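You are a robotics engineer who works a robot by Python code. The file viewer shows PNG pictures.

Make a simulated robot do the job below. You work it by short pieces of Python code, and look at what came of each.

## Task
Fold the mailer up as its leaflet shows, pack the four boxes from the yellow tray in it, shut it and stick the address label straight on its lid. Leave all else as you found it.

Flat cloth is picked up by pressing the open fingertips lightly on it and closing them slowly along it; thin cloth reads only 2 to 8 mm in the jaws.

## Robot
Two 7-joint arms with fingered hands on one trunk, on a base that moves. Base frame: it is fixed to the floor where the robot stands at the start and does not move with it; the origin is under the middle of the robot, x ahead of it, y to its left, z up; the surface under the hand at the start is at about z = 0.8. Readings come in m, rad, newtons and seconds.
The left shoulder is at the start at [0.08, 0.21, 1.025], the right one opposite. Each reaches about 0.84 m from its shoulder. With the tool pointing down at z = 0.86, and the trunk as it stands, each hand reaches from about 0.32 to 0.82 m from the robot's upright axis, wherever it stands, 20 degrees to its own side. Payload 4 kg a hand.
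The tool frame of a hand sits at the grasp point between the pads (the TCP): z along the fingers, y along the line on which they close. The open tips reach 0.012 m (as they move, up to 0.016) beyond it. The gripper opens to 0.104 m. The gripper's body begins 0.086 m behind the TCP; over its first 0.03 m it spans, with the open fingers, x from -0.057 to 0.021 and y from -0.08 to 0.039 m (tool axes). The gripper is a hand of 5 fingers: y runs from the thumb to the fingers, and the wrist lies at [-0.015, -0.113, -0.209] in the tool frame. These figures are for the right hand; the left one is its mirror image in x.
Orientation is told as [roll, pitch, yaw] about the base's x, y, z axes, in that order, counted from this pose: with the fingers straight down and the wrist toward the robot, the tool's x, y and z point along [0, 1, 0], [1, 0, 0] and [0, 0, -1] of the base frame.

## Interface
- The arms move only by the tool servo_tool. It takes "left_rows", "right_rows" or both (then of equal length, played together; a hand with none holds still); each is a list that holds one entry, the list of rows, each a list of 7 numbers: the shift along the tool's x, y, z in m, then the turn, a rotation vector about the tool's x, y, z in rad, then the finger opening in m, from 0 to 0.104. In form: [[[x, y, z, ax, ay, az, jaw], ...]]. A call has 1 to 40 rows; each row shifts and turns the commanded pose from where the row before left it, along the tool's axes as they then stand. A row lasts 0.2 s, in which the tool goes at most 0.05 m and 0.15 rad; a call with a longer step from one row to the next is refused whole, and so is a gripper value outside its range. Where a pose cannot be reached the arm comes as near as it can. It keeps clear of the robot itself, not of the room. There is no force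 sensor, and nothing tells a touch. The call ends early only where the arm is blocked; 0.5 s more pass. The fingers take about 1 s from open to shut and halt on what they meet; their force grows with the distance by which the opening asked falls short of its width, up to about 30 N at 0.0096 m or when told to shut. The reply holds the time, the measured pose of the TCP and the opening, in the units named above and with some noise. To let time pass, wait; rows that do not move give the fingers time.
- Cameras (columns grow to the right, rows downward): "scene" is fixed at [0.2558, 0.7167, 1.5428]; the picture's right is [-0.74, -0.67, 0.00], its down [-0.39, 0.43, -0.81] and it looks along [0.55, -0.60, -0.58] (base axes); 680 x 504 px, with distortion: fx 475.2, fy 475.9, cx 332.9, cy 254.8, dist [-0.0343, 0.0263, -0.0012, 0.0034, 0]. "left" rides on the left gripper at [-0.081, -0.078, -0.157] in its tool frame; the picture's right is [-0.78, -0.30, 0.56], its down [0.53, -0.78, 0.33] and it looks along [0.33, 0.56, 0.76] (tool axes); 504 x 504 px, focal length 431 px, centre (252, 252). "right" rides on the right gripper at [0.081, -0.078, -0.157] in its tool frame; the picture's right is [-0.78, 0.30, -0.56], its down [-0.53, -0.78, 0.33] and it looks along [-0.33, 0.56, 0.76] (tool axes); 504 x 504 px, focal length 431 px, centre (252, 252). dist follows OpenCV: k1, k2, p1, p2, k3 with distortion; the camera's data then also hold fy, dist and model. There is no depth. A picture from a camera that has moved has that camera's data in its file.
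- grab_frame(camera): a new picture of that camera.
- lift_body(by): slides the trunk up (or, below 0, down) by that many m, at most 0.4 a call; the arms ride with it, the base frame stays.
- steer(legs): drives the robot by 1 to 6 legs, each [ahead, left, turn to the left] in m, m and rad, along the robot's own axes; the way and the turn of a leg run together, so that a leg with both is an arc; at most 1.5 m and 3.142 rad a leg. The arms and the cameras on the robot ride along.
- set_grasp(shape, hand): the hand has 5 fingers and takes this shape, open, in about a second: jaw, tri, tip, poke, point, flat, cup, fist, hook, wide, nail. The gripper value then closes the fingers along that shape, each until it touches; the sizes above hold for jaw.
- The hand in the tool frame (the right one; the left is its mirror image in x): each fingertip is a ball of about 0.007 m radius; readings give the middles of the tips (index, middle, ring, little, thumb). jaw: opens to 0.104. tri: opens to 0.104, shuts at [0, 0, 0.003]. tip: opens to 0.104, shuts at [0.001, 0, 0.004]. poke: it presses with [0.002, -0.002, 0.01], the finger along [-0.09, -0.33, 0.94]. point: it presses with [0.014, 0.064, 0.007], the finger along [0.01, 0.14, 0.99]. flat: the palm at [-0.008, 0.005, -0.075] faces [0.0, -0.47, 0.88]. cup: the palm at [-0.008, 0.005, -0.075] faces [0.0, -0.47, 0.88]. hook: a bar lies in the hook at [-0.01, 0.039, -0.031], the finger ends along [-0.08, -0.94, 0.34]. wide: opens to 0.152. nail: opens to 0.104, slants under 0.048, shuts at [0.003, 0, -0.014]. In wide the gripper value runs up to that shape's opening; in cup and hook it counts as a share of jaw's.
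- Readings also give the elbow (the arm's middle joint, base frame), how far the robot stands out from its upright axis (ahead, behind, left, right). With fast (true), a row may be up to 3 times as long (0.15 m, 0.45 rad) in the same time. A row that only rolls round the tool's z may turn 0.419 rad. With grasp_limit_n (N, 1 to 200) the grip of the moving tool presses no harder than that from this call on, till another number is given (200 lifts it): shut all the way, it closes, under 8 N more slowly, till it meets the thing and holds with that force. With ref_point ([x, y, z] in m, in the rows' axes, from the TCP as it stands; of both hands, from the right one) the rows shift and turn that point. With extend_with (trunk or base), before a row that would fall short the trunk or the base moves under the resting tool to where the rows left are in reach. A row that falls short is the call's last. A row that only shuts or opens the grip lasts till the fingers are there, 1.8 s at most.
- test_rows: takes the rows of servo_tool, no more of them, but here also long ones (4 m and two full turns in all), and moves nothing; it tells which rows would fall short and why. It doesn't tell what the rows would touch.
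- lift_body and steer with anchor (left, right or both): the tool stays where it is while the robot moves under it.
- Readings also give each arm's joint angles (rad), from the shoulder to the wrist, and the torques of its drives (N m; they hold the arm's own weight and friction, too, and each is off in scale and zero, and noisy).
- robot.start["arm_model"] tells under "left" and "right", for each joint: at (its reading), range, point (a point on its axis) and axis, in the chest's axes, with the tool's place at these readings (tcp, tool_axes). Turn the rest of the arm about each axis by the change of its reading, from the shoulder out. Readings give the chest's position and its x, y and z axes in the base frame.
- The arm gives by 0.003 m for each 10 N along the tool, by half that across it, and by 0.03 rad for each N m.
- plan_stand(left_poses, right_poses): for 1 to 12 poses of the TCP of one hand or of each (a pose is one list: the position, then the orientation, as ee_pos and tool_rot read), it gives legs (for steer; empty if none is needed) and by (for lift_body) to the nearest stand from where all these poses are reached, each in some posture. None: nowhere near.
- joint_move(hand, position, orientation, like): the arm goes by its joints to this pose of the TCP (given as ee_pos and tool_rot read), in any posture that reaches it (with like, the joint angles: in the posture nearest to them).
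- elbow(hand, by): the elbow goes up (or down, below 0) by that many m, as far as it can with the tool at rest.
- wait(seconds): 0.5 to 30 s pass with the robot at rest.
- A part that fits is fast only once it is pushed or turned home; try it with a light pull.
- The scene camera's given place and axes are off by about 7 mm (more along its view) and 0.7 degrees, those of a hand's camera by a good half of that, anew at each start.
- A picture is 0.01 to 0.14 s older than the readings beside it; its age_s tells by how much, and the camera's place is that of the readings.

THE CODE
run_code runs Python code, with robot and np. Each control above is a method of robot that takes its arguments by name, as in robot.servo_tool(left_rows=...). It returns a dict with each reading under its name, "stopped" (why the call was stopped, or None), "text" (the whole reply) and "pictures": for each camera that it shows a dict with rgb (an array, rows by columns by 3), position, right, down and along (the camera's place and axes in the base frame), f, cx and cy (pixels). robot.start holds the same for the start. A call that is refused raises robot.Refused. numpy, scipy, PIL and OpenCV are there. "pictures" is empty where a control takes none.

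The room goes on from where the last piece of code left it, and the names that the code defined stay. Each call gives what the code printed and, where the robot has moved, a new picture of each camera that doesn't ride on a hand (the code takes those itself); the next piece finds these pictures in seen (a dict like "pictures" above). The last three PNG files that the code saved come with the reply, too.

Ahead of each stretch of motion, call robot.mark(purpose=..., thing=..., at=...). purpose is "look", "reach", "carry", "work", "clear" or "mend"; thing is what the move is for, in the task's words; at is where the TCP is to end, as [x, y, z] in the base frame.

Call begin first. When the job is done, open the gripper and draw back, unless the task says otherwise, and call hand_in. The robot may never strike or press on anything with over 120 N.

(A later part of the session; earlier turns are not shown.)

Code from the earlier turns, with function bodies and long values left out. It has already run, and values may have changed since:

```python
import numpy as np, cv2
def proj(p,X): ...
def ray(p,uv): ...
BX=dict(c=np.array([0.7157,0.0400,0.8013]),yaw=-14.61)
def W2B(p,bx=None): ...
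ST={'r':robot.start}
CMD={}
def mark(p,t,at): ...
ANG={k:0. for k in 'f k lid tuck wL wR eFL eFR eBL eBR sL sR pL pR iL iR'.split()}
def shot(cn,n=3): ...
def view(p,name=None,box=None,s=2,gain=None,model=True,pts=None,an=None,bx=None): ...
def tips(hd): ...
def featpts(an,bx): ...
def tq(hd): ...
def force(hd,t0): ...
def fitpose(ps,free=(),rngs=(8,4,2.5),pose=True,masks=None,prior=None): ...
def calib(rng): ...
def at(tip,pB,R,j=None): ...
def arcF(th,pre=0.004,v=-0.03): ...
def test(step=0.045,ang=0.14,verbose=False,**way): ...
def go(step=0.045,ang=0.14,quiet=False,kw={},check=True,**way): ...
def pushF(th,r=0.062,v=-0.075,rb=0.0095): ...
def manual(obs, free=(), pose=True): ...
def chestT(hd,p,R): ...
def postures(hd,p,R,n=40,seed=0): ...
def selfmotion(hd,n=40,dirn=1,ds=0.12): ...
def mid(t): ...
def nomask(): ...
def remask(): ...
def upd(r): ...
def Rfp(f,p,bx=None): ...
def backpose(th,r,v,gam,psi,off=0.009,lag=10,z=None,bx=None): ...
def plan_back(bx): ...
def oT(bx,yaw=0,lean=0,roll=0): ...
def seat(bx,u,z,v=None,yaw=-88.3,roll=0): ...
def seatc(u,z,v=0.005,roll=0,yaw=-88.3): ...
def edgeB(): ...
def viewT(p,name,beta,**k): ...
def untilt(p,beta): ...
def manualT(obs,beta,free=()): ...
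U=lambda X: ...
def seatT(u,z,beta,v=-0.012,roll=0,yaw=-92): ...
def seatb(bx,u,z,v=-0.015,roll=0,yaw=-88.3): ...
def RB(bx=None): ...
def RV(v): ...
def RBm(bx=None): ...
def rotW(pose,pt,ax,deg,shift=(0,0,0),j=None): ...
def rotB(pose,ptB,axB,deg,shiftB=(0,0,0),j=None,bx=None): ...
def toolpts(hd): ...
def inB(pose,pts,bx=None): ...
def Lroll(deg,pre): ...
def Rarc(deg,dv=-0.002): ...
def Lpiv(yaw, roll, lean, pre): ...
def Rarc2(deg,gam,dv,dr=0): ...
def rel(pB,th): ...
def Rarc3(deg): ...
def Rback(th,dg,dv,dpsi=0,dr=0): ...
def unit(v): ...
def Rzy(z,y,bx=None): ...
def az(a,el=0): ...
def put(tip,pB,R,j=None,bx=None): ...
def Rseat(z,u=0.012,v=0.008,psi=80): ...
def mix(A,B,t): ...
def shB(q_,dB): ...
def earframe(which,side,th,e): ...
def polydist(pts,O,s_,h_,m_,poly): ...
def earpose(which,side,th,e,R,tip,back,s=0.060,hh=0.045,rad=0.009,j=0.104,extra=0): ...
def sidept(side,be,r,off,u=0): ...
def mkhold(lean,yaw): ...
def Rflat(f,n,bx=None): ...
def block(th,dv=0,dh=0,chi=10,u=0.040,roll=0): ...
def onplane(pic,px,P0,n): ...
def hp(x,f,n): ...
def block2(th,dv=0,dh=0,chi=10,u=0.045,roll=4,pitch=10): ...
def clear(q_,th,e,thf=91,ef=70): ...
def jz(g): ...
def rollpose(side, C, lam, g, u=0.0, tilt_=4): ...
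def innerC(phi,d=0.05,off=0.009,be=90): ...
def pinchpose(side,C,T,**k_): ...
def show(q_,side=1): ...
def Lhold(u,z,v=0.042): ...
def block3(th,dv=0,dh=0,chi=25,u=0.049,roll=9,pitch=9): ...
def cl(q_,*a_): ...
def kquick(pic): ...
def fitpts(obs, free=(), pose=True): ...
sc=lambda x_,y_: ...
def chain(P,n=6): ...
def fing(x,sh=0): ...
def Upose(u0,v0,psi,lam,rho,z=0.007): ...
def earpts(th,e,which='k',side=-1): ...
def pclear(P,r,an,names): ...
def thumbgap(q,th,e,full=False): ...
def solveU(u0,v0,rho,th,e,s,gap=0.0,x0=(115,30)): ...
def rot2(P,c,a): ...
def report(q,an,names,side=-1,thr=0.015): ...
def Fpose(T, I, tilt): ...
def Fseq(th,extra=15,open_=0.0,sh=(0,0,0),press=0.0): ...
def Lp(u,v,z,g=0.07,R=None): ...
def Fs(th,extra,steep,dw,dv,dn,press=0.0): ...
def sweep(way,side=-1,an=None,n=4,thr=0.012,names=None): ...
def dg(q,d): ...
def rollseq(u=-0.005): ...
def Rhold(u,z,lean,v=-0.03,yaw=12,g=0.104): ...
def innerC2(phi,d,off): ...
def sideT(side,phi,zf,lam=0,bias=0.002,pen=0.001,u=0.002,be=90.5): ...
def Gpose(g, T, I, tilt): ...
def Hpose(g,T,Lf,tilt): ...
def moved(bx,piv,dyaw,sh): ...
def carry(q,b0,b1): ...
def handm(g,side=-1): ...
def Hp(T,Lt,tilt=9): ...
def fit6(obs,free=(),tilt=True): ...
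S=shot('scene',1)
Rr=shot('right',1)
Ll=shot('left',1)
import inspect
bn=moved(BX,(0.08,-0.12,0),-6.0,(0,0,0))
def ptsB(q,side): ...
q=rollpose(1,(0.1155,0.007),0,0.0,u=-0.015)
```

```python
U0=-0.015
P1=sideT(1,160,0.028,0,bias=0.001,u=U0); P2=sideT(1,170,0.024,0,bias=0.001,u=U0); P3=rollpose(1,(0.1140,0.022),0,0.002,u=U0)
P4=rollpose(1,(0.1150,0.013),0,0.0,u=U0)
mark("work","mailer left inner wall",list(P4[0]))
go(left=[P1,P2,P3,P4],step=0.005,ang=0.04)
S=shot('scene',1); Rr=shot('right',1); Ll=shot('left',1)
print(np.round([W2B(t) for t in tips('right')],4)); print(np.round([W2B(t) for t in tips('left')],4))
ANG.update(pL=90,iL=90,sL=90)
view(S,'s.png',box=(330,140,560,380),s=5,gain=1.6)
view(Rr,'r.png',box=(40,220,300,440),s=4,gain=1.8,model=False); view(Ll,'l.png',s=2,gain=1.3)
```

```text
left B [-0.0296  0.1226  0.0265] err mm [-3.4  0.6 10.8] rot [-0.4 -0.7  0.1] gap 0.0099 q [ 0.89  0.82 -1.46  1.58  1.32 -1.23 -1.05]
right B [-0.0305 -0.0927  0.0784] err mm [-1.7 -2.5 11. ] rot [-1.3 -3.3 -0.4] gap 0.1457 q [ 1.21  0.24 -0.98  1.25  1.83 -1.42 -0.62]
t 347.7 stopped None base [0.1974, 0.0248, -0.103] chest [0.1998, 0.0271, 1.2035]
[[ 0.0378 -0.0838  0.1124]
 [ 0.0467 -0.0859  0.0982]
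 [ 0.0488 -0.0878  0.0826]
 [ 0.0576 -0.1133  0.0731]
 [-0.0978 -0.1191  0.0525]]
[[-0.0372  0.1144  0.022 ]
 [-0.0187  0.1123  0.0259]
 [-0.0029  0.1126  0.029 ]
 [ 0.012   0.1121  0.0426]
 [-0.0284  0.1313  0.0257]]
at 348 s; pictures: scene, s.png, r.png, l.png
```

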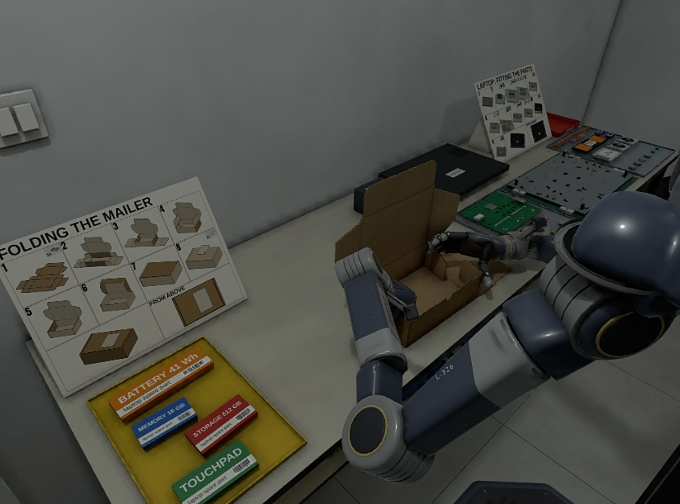

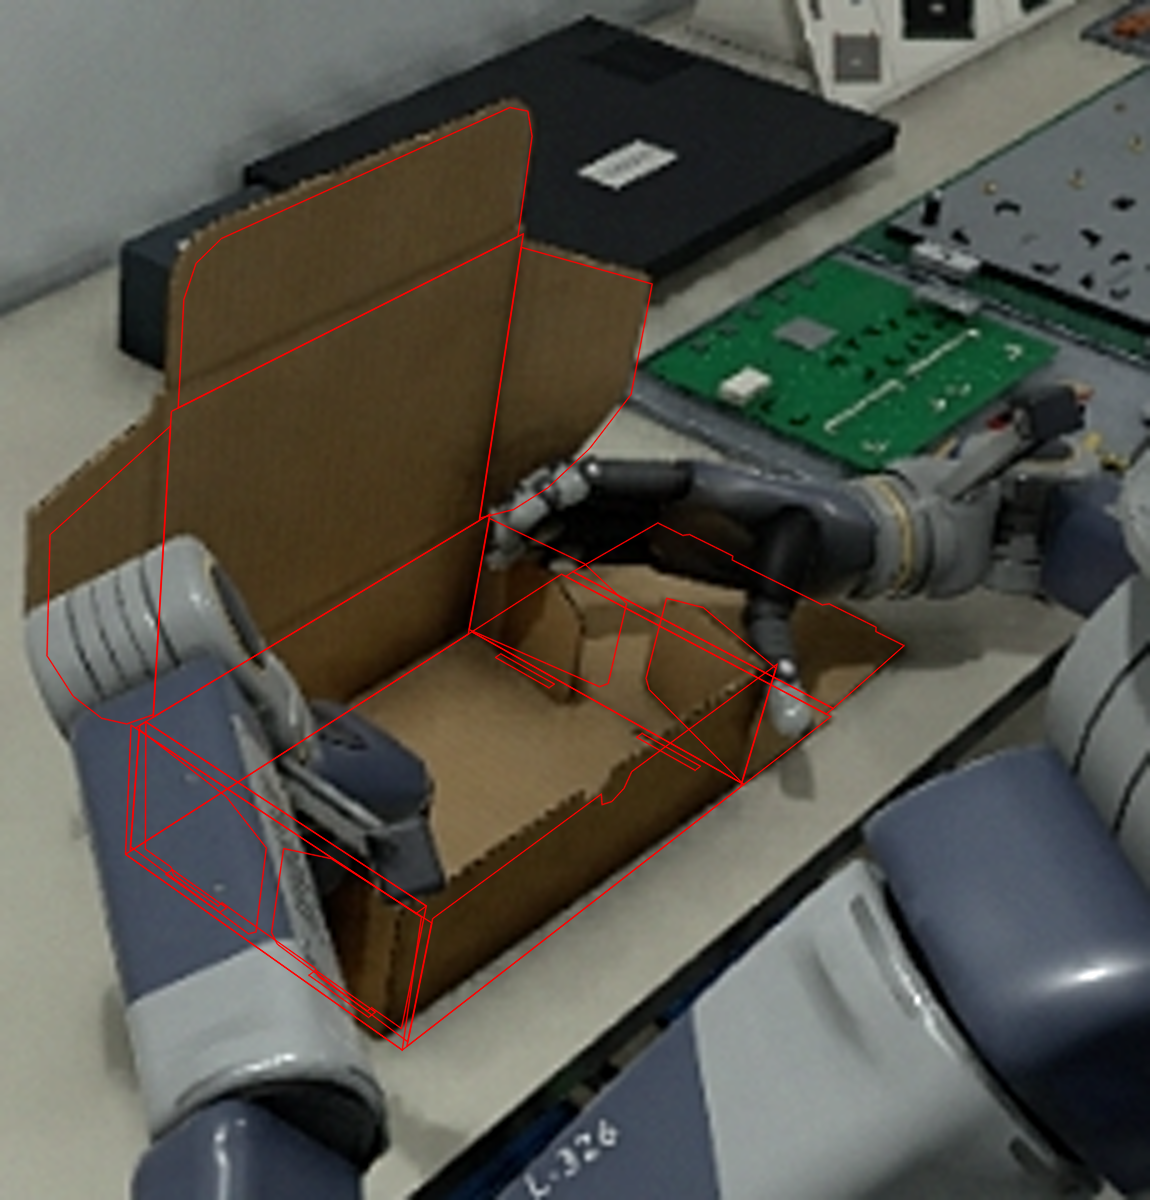

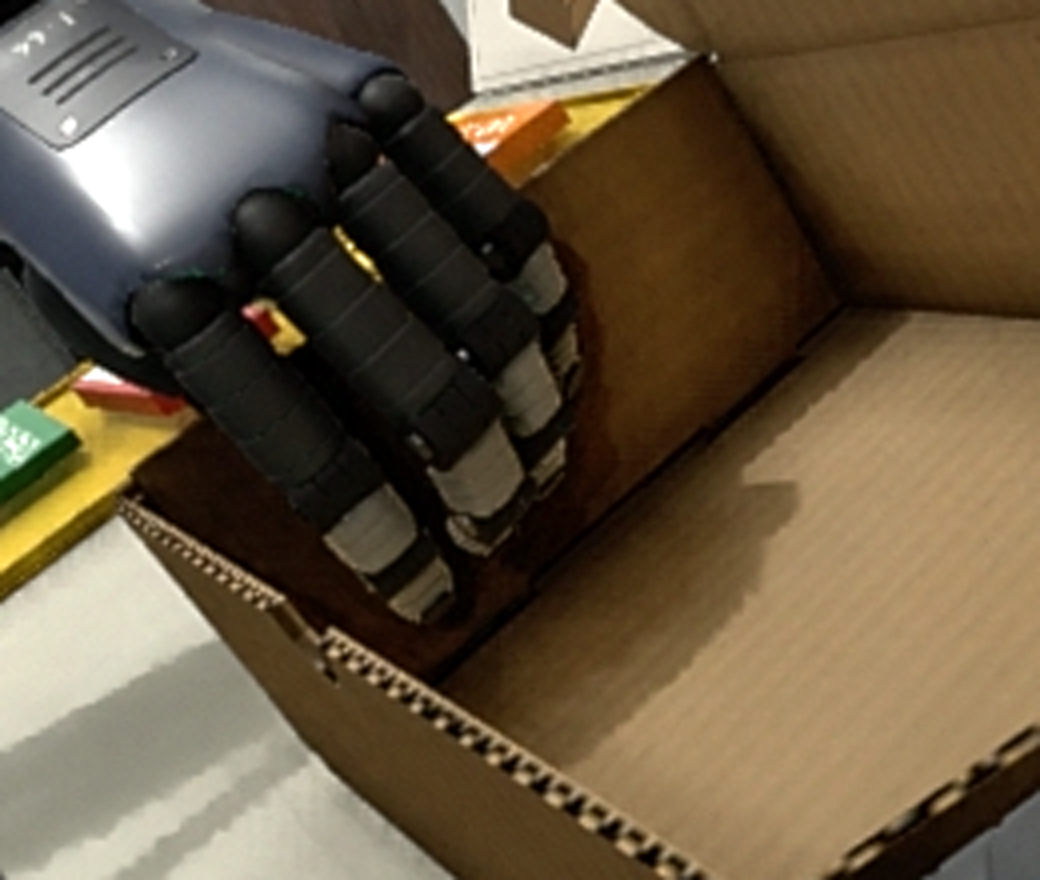

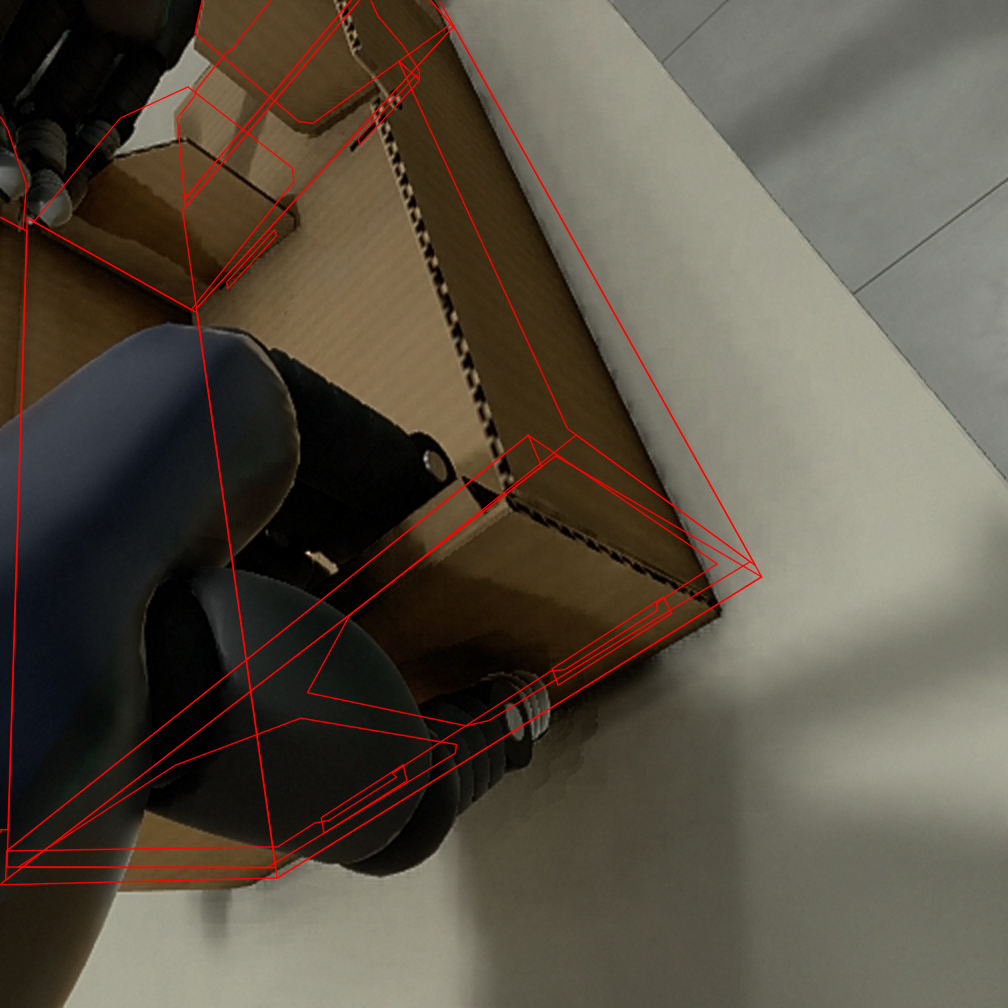

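```python
bn=moved(BX,(0.0,-0.12,0),-3.0,(0,0,0)); BX.update(bn); ANG['f']=91; ANG['k']=92; ANG['eBR']=100
fitpose([S],rngs=(10,6,3))
fitpose([S,Rr,Ll],free=('f','k','sL','eBR','eFR'),rngs=(8,4,2.5))
print(BX,{k:round(float(v),1) for k,v in ANG.items()})
view(Rr,'r.png',box=(130,280,270,400),s=8,gain=2.5,model=False)
view(Rr,'r2.png',box=(130,280,270,400),s=8,gain=2.5,model=True)
view(Ll,'l.png',box=(170,200,380,340),s=5,gain=2,model=False)
print(np.round([W2B(t) for t in tips('right')],4)); print(np.round([W2B(t) for t in tips('left')],4))
```

```text
fit [302] {'c': array([ 0.6715, -0.0522,  0.8022]), 'yaw': np.float64(-7.630654915380419)} {} rms 0.74
fit [321, 140, 114] {'c': array([ 0.6709, -0.0488,  0.8022]), 'yaw': np.float64(-7.576613233639539)} {'f': 88.5, 'k': 91.7, 'sL': 84.7, 'eBR': 102.3, 'eFR': 71.8} rms 0.93
{'c': array([ 0.6709, -0.0488,  0.8022]), 'yaw': np.float64(-7.576613233639539)} {'f': 88.5, 'k': 91.7, 'lid': -1.3, 'tuck': -0.6, 'wL': 0.0, 'wR': 35.6, 'eFL': 90.0, 'eFR': 71.8, 'eBL': 90.0, 'eBR': 102.3, 'sL': 84.7, 'sR': 0.0, 'pL': 90.0, 'pR': 0.0, 'iL': 90.0, 'iR': 0.0}
[[ 0.0325 -0.0835  0.1124]
 [ 0.0415 -0.0853  0.0982]
 [ 0.0436 -0.0871  0.0826]
 [ 0.0532 -0.1124  0.0731]
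 [-0.1019 -0.1231  0.0525]]
[[-0.0488  0.1123  0.022 ]
 [-0.0302  0.1107  0.0259]
 [-0.0144  0.1115  0.029 ]
 [ 0.0004  0.1115  0.0426]
 [-0.0406  0.1294  0.0257]]
at 348 s; pictures: r.png, r2.png, l.png
```

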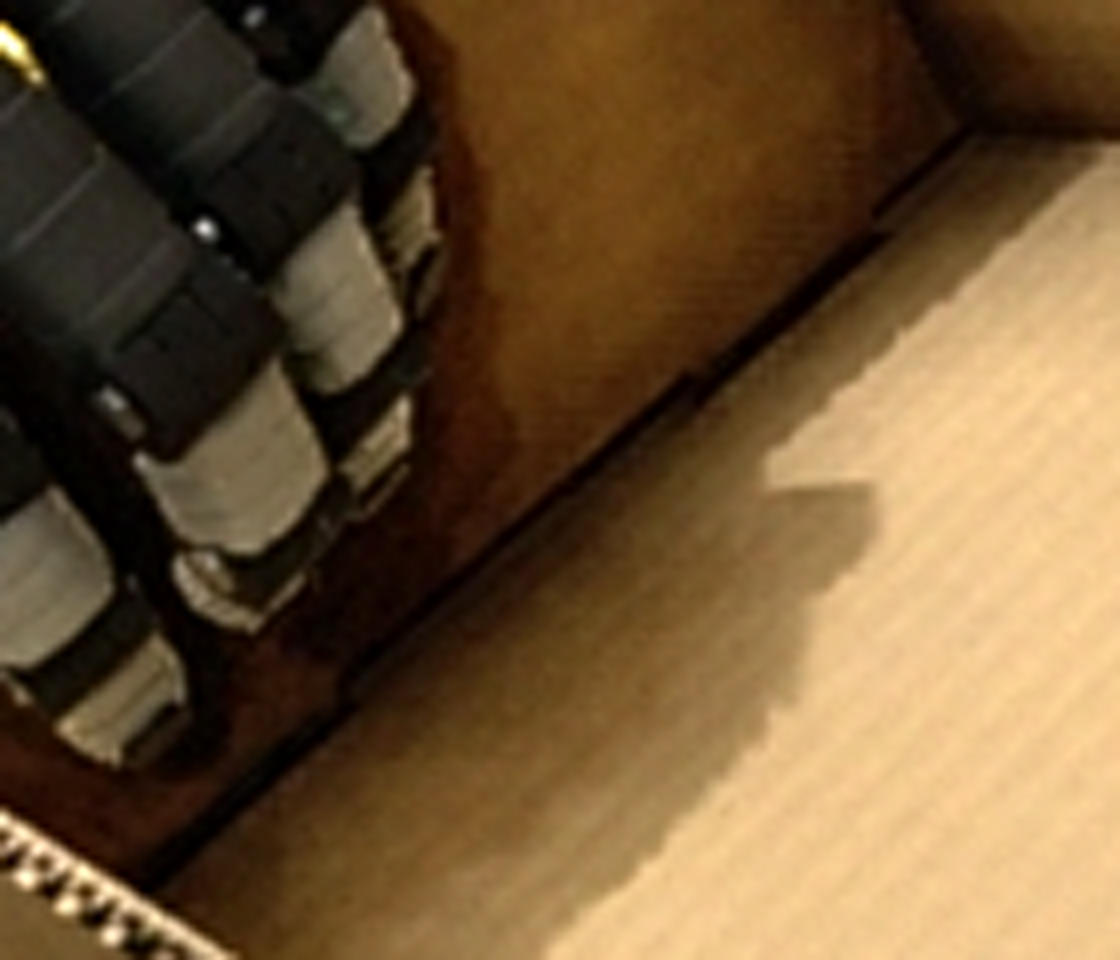

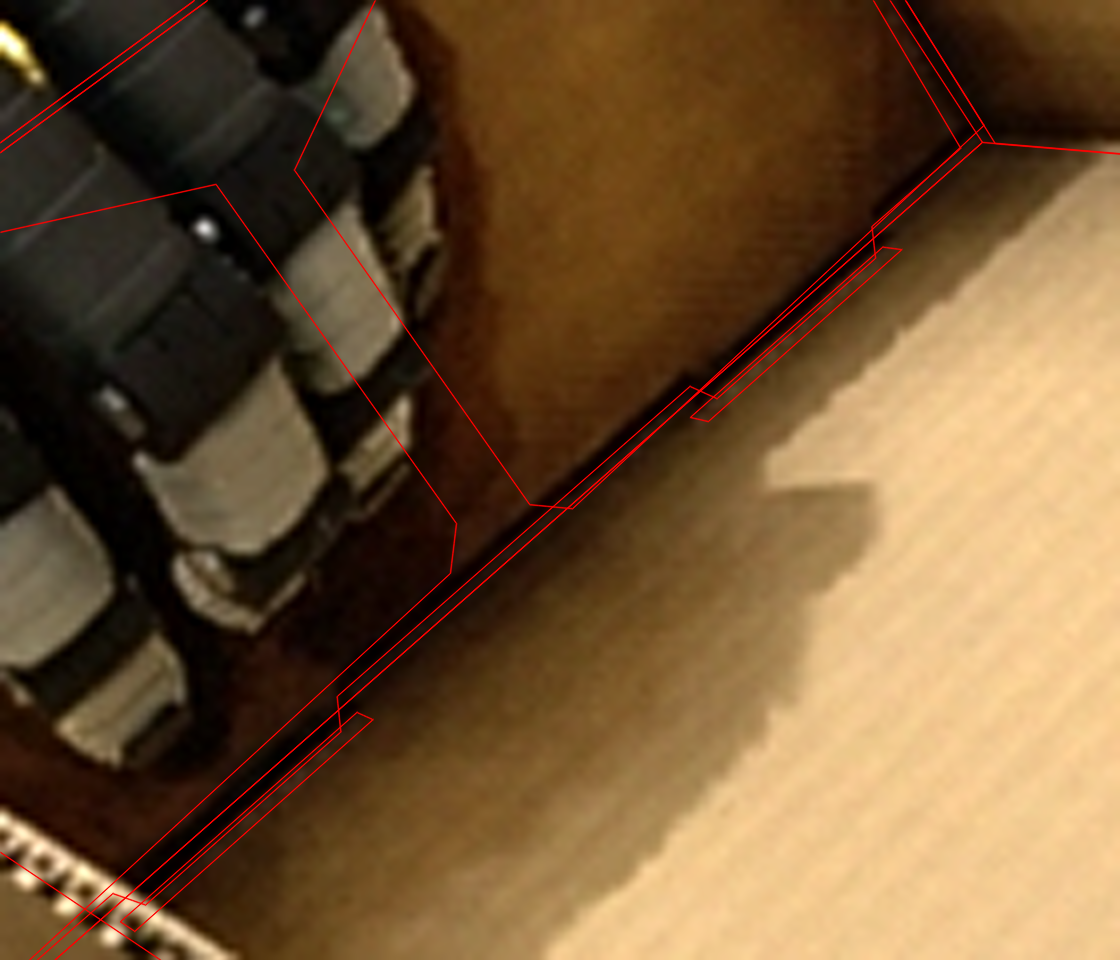

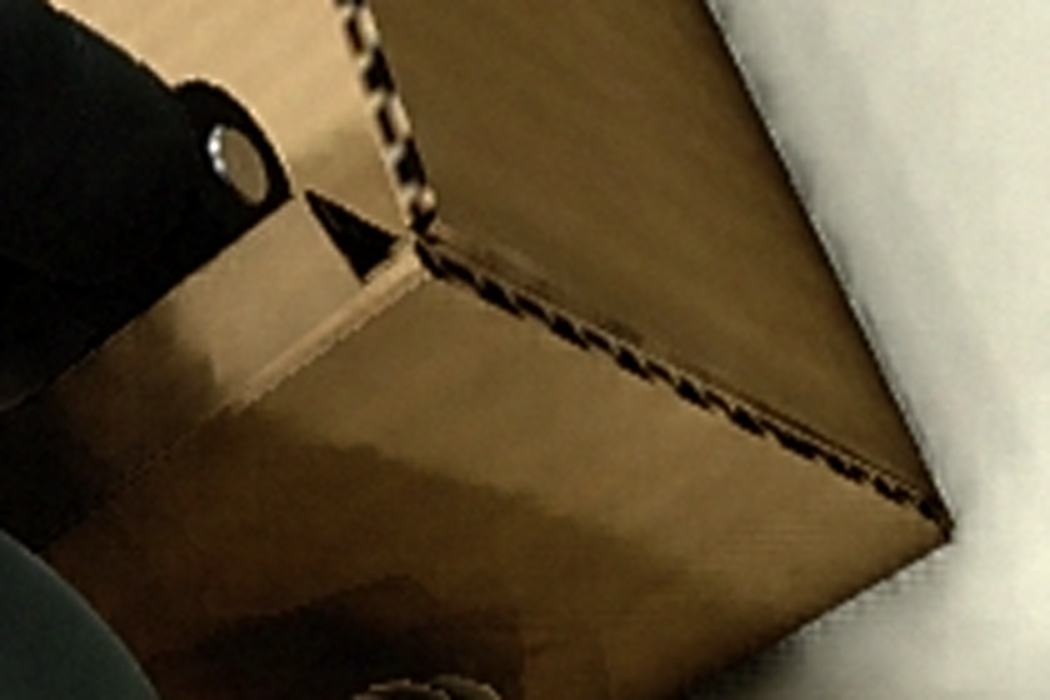

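```python
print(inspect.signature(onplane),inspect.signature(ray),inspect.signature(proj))
print('camR',W2B(Rr['position']),'camL',W2B(Ll['position']))
def hitB(pic,px,axis,val):
    o=np.array(pic['position']); d=ray(pic,px)
    if isinstance(d,tuple): d=d[-1]
    oB=W2B(o); dB=RBm().T@d
    t=(val-oB[axis])/dB[axis]
    return oB+t*dB
print(ray(Ll,(243,256)))
view(Ll,'l.png',box=(220,225,270,275),s=20,gain=2,model=False)
view(Rr,'r.png',box=(190,215,240,265),s=20,gain=2.5,model=False)
view(Rr,'r2.png',box=(205,290,260,340),s=20,gain=3.5,model=False)
```

```text
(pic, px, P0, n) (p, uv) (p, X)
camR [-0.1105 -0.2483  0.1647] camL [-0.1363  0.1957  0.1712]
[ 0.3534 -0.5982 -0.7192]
at 348 s; pictures: l.png, r.png, r2.png
```

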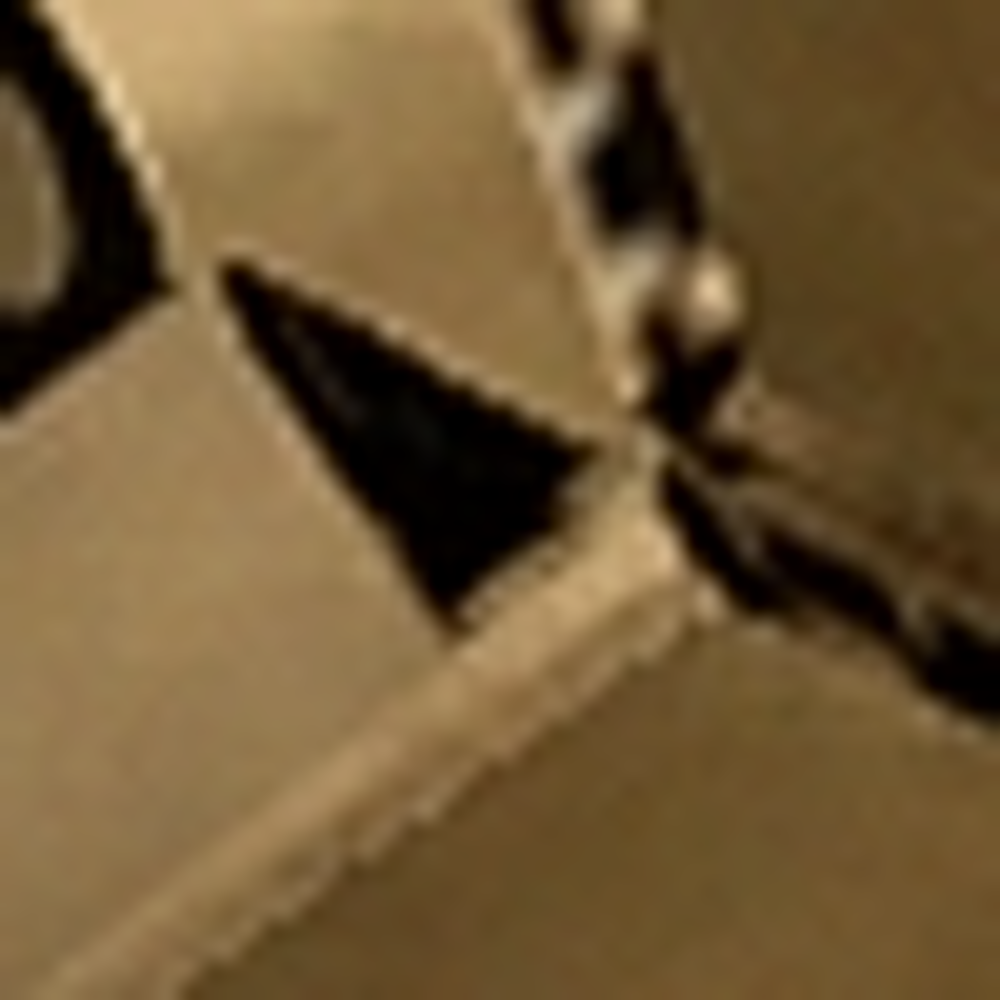

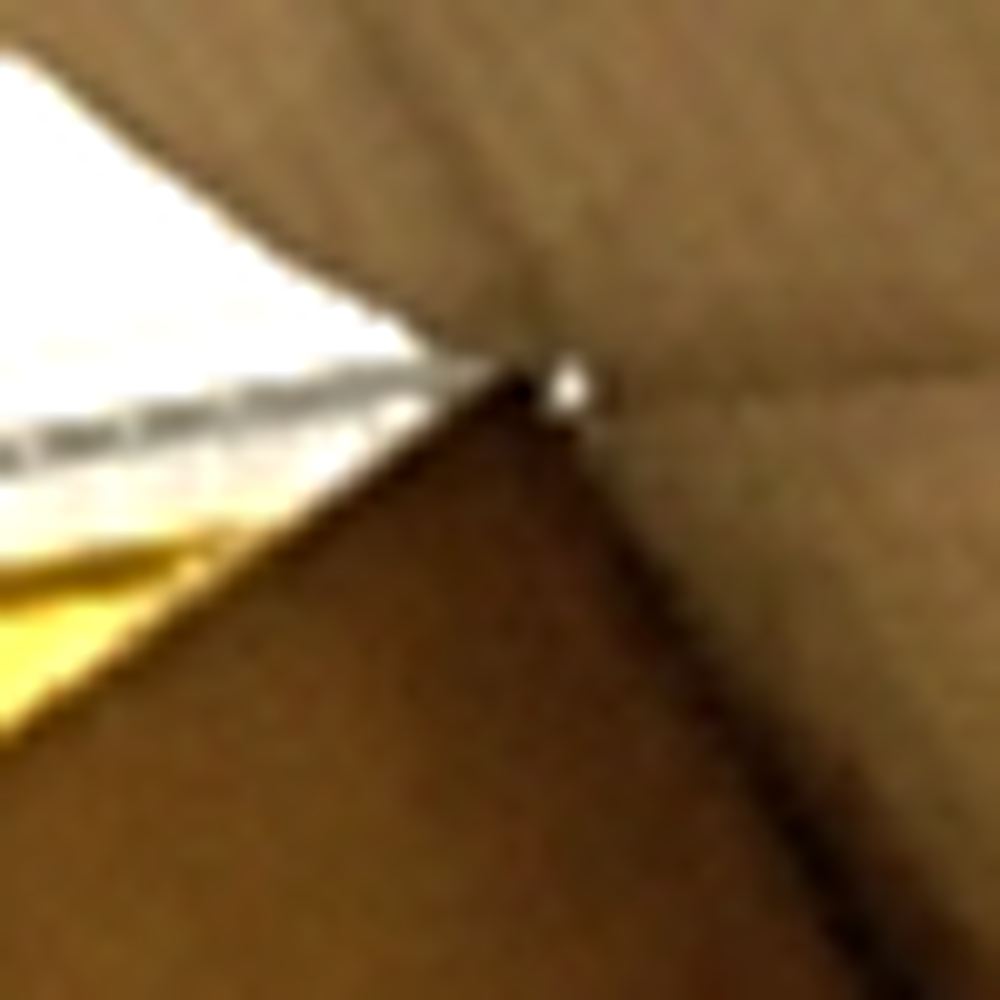

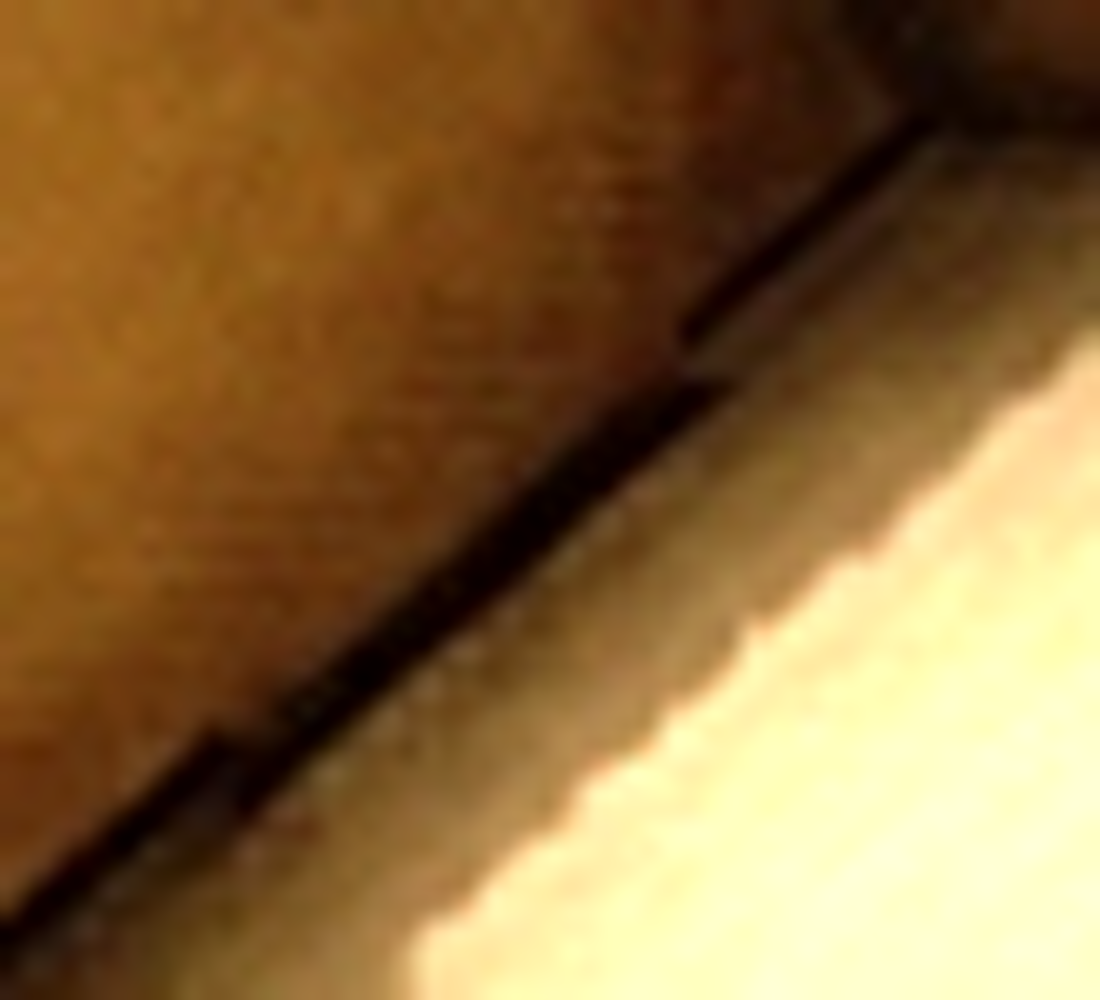

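```python
def c2(x,y,o=(220,225),s=20): return (o[0]+x/s-0.5,o[1]+y/s-0.5)
for uu in (-0.081,-0.079,-0.077):
    A=hitB(Ll,c2(450,630),0,uu); B_=hitB(Ll,c2(220,270),0,uu)
    d=B_-A; print(uu,np.round(A,4),np.round(B_,4),np.round(d*1000,1),'slope',np.degrees(np.arctan2(d[2],-d[1])))
for zz in (0.076,0.078):
    A=hitB(Ll,c2(450,630),2,zz); B_=hitB(Ll,c2(220,270),2,zz)
    print(zz,np.round(A,4),np.round(B_,4),np.round((B_-A)*1000,1))
# outer wall top corner, front wall corner
for nm_,px in (('outer wall top outer corner',c2(700,610)),('outer top inner corner',c2(640,440)),('front top inner',c2(620,400))):
    print(nm_,np.round(hitB(Ll,px,2,0.076),4))
# right camera: inner wall top rear corner, tab edges on the plane v=0.118
for nm_,px in (('inner top rear',c2(515,365,(190,215))),('light dot',c2(567,388,(190,215))),('body edge rear of tab',c2(680,335,(205,290))),('tab lower rear',c2(680,380,(205,290))),('body edge front of tab',c2(215,730,(205,290))),('tab lower front',c2(250,745,(205,290)))):
    print(nm_,np.round(hitB(Rr,px,1,0.118),4))
for nm_,px in (('slot near rear',c2(745,380,(205,290))),('slot near front',c2(240,825,(205,290))),('slot far rear',c2(680,378,(205,290))),('corner',c2(935,120,(205,290)))):
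    print(nm_,np.round(hitB(Rr,px,2,0.0),4))
```

```text
-0.081 [-0.081   0.1255  0.0792] [-0.081   0.1199  0.0823] [-0.  -5.6  3.2] slope 29.395498243904672
-0.079 [-0.079   0.123   0.0758] [-0.079   0.1172  0.0791] [ 0.  -5.8  3.3] slope 29.395498243904576
-0.077 [-0.077   0.1205  0.0725] [-0.077   0.1144  0.0759] [-0.  -6.   3.4] slope 29.395498243904584
0.076 [-0.0791  0.1231  0.076 ] [-0.0771  0.1145  0.076 ] [ 2.  -8.6  0. ]
0.078 [-0.0803  0.1247  0.078 ] [-0.0783  0.1162  0.078 ] [ 2.  -8.4  0. ]
outer wall top outer corner [-0.0834  0.1256  0.076 ]
outer top inner corner [-0.0834  0.1223  0.076 ]
front top inner [-0.0832  0.1215  0.076 ]
inner top rear [0.0786 0.118  0.0806]
light dot [0.0804 0.118  0.0781]
body edge rear of tab [0.0593 0.118  0.0061]
tab lower rear [0.058  0.118  0.0042]
body edge front of tab [0.0275 0.118  0.0066]
tab lower front [0.0286 0.118  0.0048]
slot near rear [0.0631 0.1223 0.    ]
slot near front [0.0277 0.1224 0.    ]
slot far rear [0.0626 0.1279 0.    ]
corner [0.0845 0.1312 0.    ]
at 348 s; pictures: none, as the robot has not moved
```

```python
qc=tuple(CMD['left'])
print(ptsB(qc,1))
Pa=(qc[0],qc[1],0.012)
Pb=shB((qc[0],qc[1],0.004),(0,0,-0.005))
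mark("work","mailer left inner wall",list(Pb[0]))
go(left=[Pa],step=0.005,ang=0.04,check=False)
Ra=shot('right',1); La=shot('left',1); ta=tips('left')
go(left=[Pb],step=0.005,ang=0.04,check=False)
S=shot('scene',1); Rr=shot('right',1); Ll=shot('left',1)
print(np.round([W2B(t) for t in ta],4)); print(np.round([W2B(t) for t in tips('left')],4)); print(np.round([W2B(t) for t in tips('right')],4))
from PIL import Image
def crop(p,box,s,gain=2.0):
    a=np.clip(p['rgb'][box[1]:box[3],box[0]:box[2]].astype(float)*gain,0,255).astype(np.uint8)
    return Image.fromarray(a).resize(((box[2]-box[0])*s,(box[3]-box[1])*s),Image.BICUBIC)
def side2(ims,name):
    W_=sum(i.width for i in ims); H_=max(i.height for i in ims); o=Image.new('RGB',(W_,H_)); x=0
    for i in ims: o.paste(i,(x,0)); x+=i.width
    o.save(name)
side2([crop(Ra,(150,220,280,380),6,3),crop(Rr,(150,220,280,380),6,3)],'r.png')
side2([crop(La,(190,180,320,310),6),crop(Ll,(190,180,320,310),6)],'l.png')
view(S,'s.png',box=(330,140,560,380),s=4,gain=1.6)
```

```text
[[-0.0435  0.113   0.0113]
 [-0.0266  0.1135  0.0125]
 [-0.0109  0.113   0.0176]
 [-0.0381  0.1282  0.0127]]
left B [-0.039   0.1196  0.0178] err mm [-0.9 -0.6  2.1] rot [-0.3 -0.4  0.1] gap 0.0148 q [ 0.89  0.81 -1.47  1.57  1.32 -1.23 -1.06]
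right B [-0.035  -0.0957  0.0783] err mm [-1.1 -3.7 10.9] rot [-1.3 -3.3 -0.4] gap 0.1457 q [ 1.21  0.24 -0.98  1.26  1.82 -1.43 -0.62]
t 348.4 stopped None base [0.1973, 0.0247, -0.103] chest [0.2016, 0.0256, 1.2037]
left B [-0.0394  0.1208  0.0146] err mm [-1.4  0.6  3.9] rot [-0.3 -0.6  0.1] gap 0.0115 q [ 0.89  0.8  -1.47  1.56  1.31 -1.22 -1.07]
right B [-0.0352 -0.0956  0.0785] err mm [-1.3 -3.6 11.1] rot [-1.3 -3.3 -0.4] gap 0.1457 q [ 1.21  0.24 -0.98  1.25  1.83 -1.42 -0.62]
t 349.1 stopped None base [0.1974, 0.0248, -0.103] chest [0.2011, 0.0259, 1.2041]
[[-0.047   0.1094  0.0141]
 [-0.0276  0.1089  0.0169]
 [-0.0118  0.1103  0.0191]
 [ 0.003   0.109   0.0333]
 [-0.0394  0.1307  0.0178]]
[[-0.0456  0.1125  0.0123]
 [-0.029   0.112   0.0137]
 [-0.0113  0.1118  0.0167]
 [ 0.0015  0.1119  0.0302]
 [-0.0393  0.1296  0.0134]]
[[ 0.0329 -0.0846  0.1125]
 [ 0.0418 -0.0864  0.0983]
 [ 0.0439 -0.0882  0.0827]
 [ 0.0523 -0.1124  0.0743]
 [-0.1022 -0.1243  0.0537]]
at 349 s; pictures: scene, r.png, l.png, s.png
```

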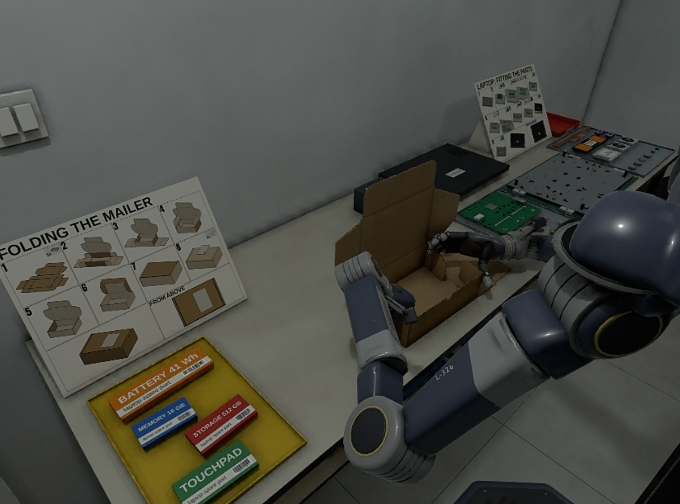

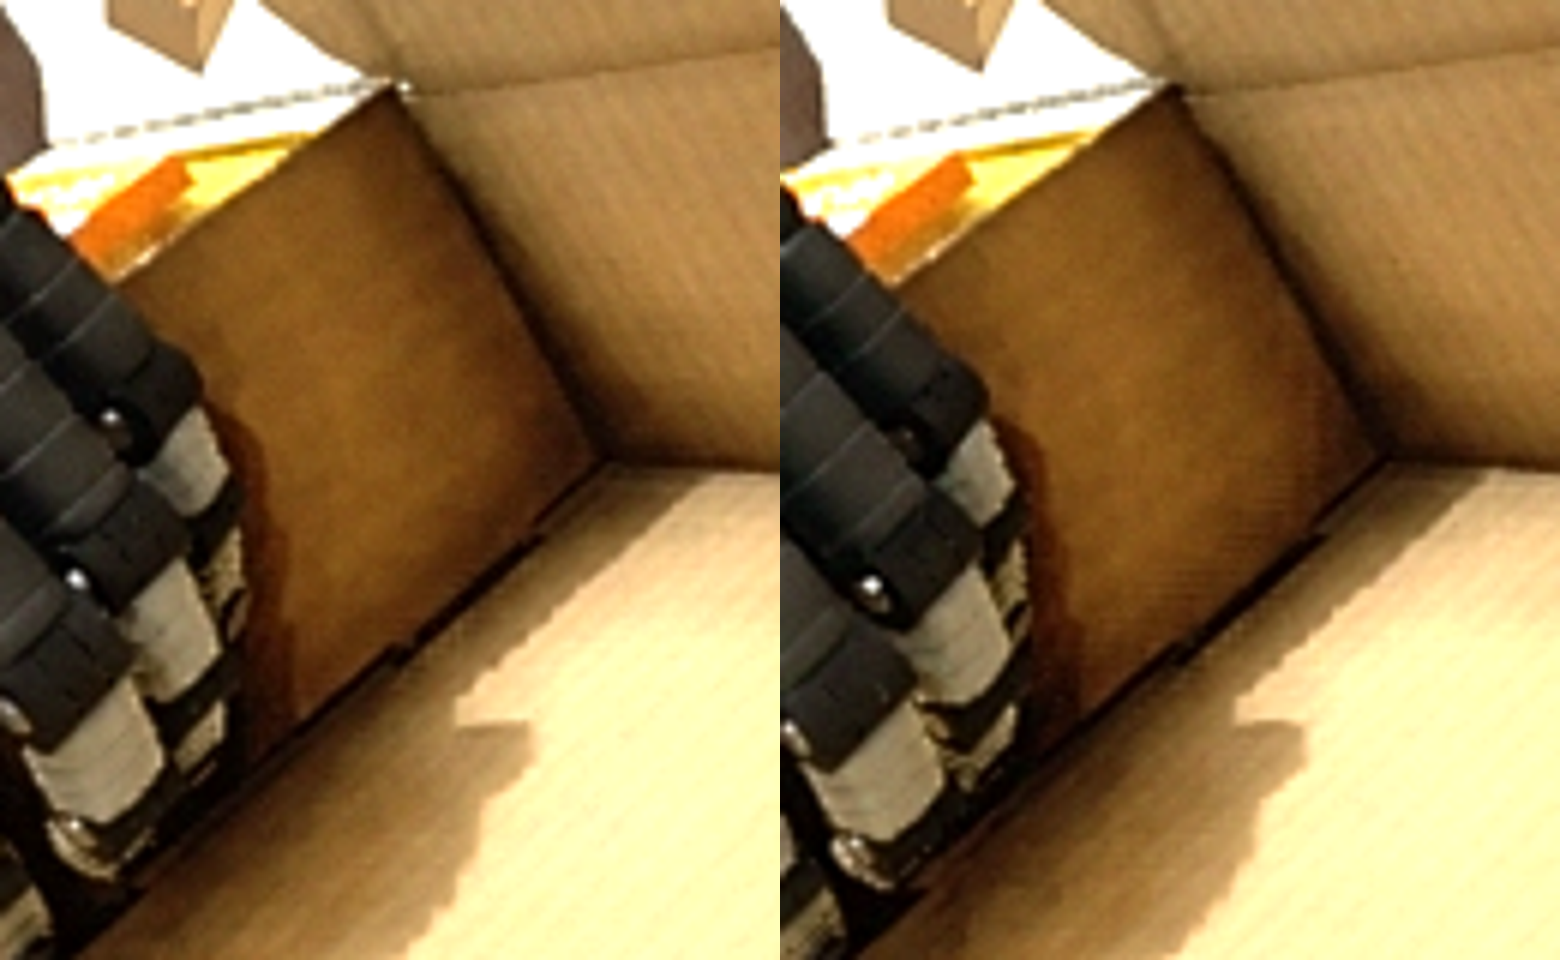

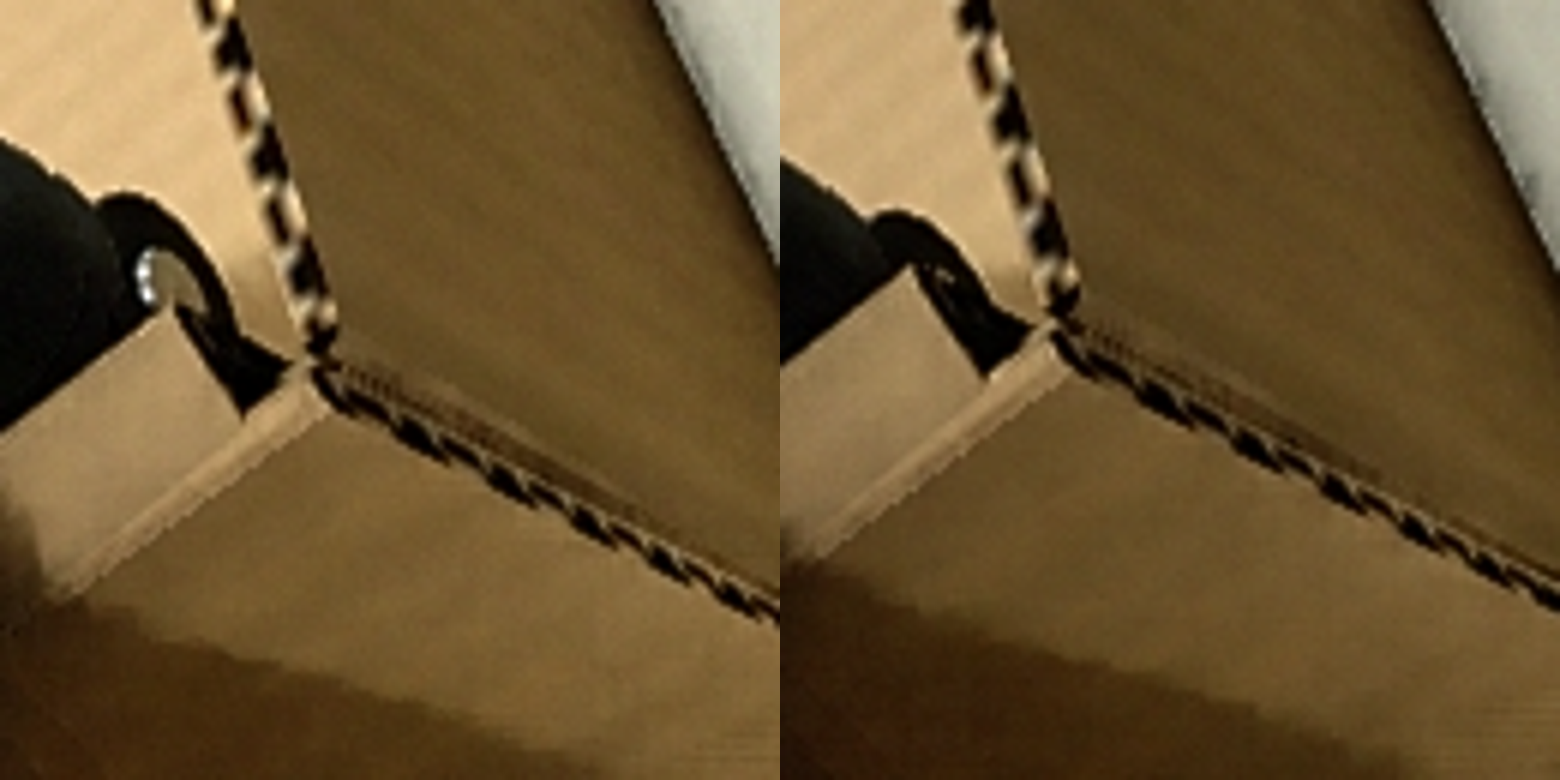

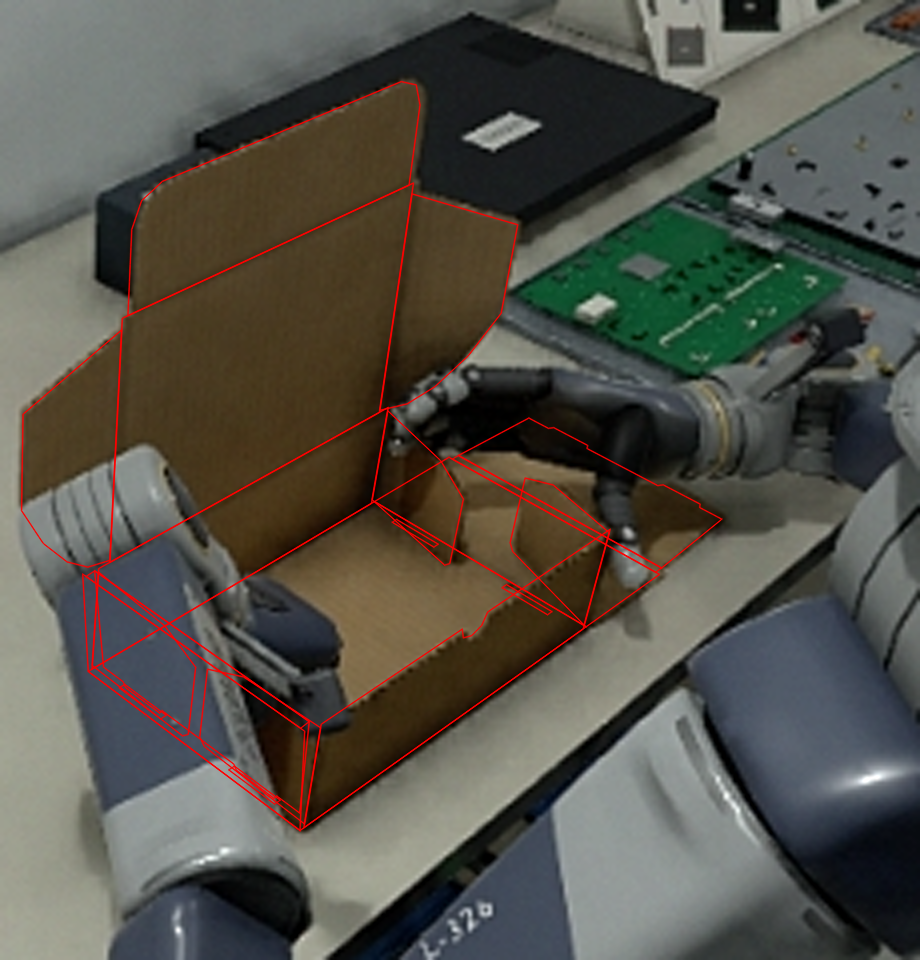

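```python
qc=tuple(CMD['left'])
mark("work","mailer left inner wall",list(qc[0]))
way=[shB((qc[0],qc[1],g),(0,-0.00005*(n+1),-0.0001*(n+1))) for n,g in enumerate([0.008,0.011,0.012,0.013,0.0135,0.014,0.0145,0.015])]
go(left=way,step=0.005,ang=0.04,check=False)
Ra=shot('right',1); La=shot('left',1); ta=tips('left')
print(ST['r']['text'][:600])
print(np.round([W2B(t) for t in ta],4))
side2([crop(Rr,(150,220,280,380),6,3),crop(Ra,(150,220,280,380),6,3)],'r.png')
side2([crop(Ll,(190,180,320,310),6),crop(La,(190,180,320,310),6)],'l.png')
```

```text
left B [-0.0396  0.1198  0.0122] err mm [-1.5  0.   2.3] rot [-0.3 -0.3  0.2] gap 0.0159 q [ 0.89  0.8  -1.47  1.56  1.31 -1.22 -1.07]
right B [-0.0354 -0.0955  0.0784] err mm [-1.5 -3.4 11. ] rot [-1.3 -3.3 -0.4] gap 0.1457 q [ 1.21  0.24 -0.98  1.25  1.83 -1.43 -0.62]
t 351.6 stopped None base [0.1974, 0.0248, -0.103] chest [0.2011, 0.0258, 1.2041]
clock: 351.6
left_ee_pos: [0.6474, 0.0751, 0.8144]
left_tool_rot: [0.076, -0.005, -1.667]
left_finger_gap: 0.0159
left_shape: jaw
left_fingertips: [[-0.0058, 0.013, 0.0027], [0.0106, 0.0143, 0.0043], [0.0267, 0.0152, 0.0002], [0.0421, 0.0168, -0.0119], [-0.0006, -0.0154, 0.0034]]
left_joint angles: [0.89, 0.796, -1.473, 1.555, 1.311, -1.216, -1.072]
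left_joint torques: [0.62, 6.42, 1.81, 3.6, 0.46, 0.35, -0.1]
left_elbow: [0.4382, 0.392, 0.9929]
right_ee_pos: [0.6232, -0.1388, 0.8806]
right_tool_rot: [1.319, -0.359, 0.151]
right_finger_gap: 0.1457
right_shape: wide
right_fingertips: [[0.0055, 
[[-0.0447  0.1066  0.0091]
 [-0.0282  0.1059  0.0088]
 [-0.0124  0.1056  0.0141]
 [ 0.002   0.1045  0.0273]
 [-0.0405  0.1351  0.0087]]
at 352 s; pictures: scene, r.png, l.png
```

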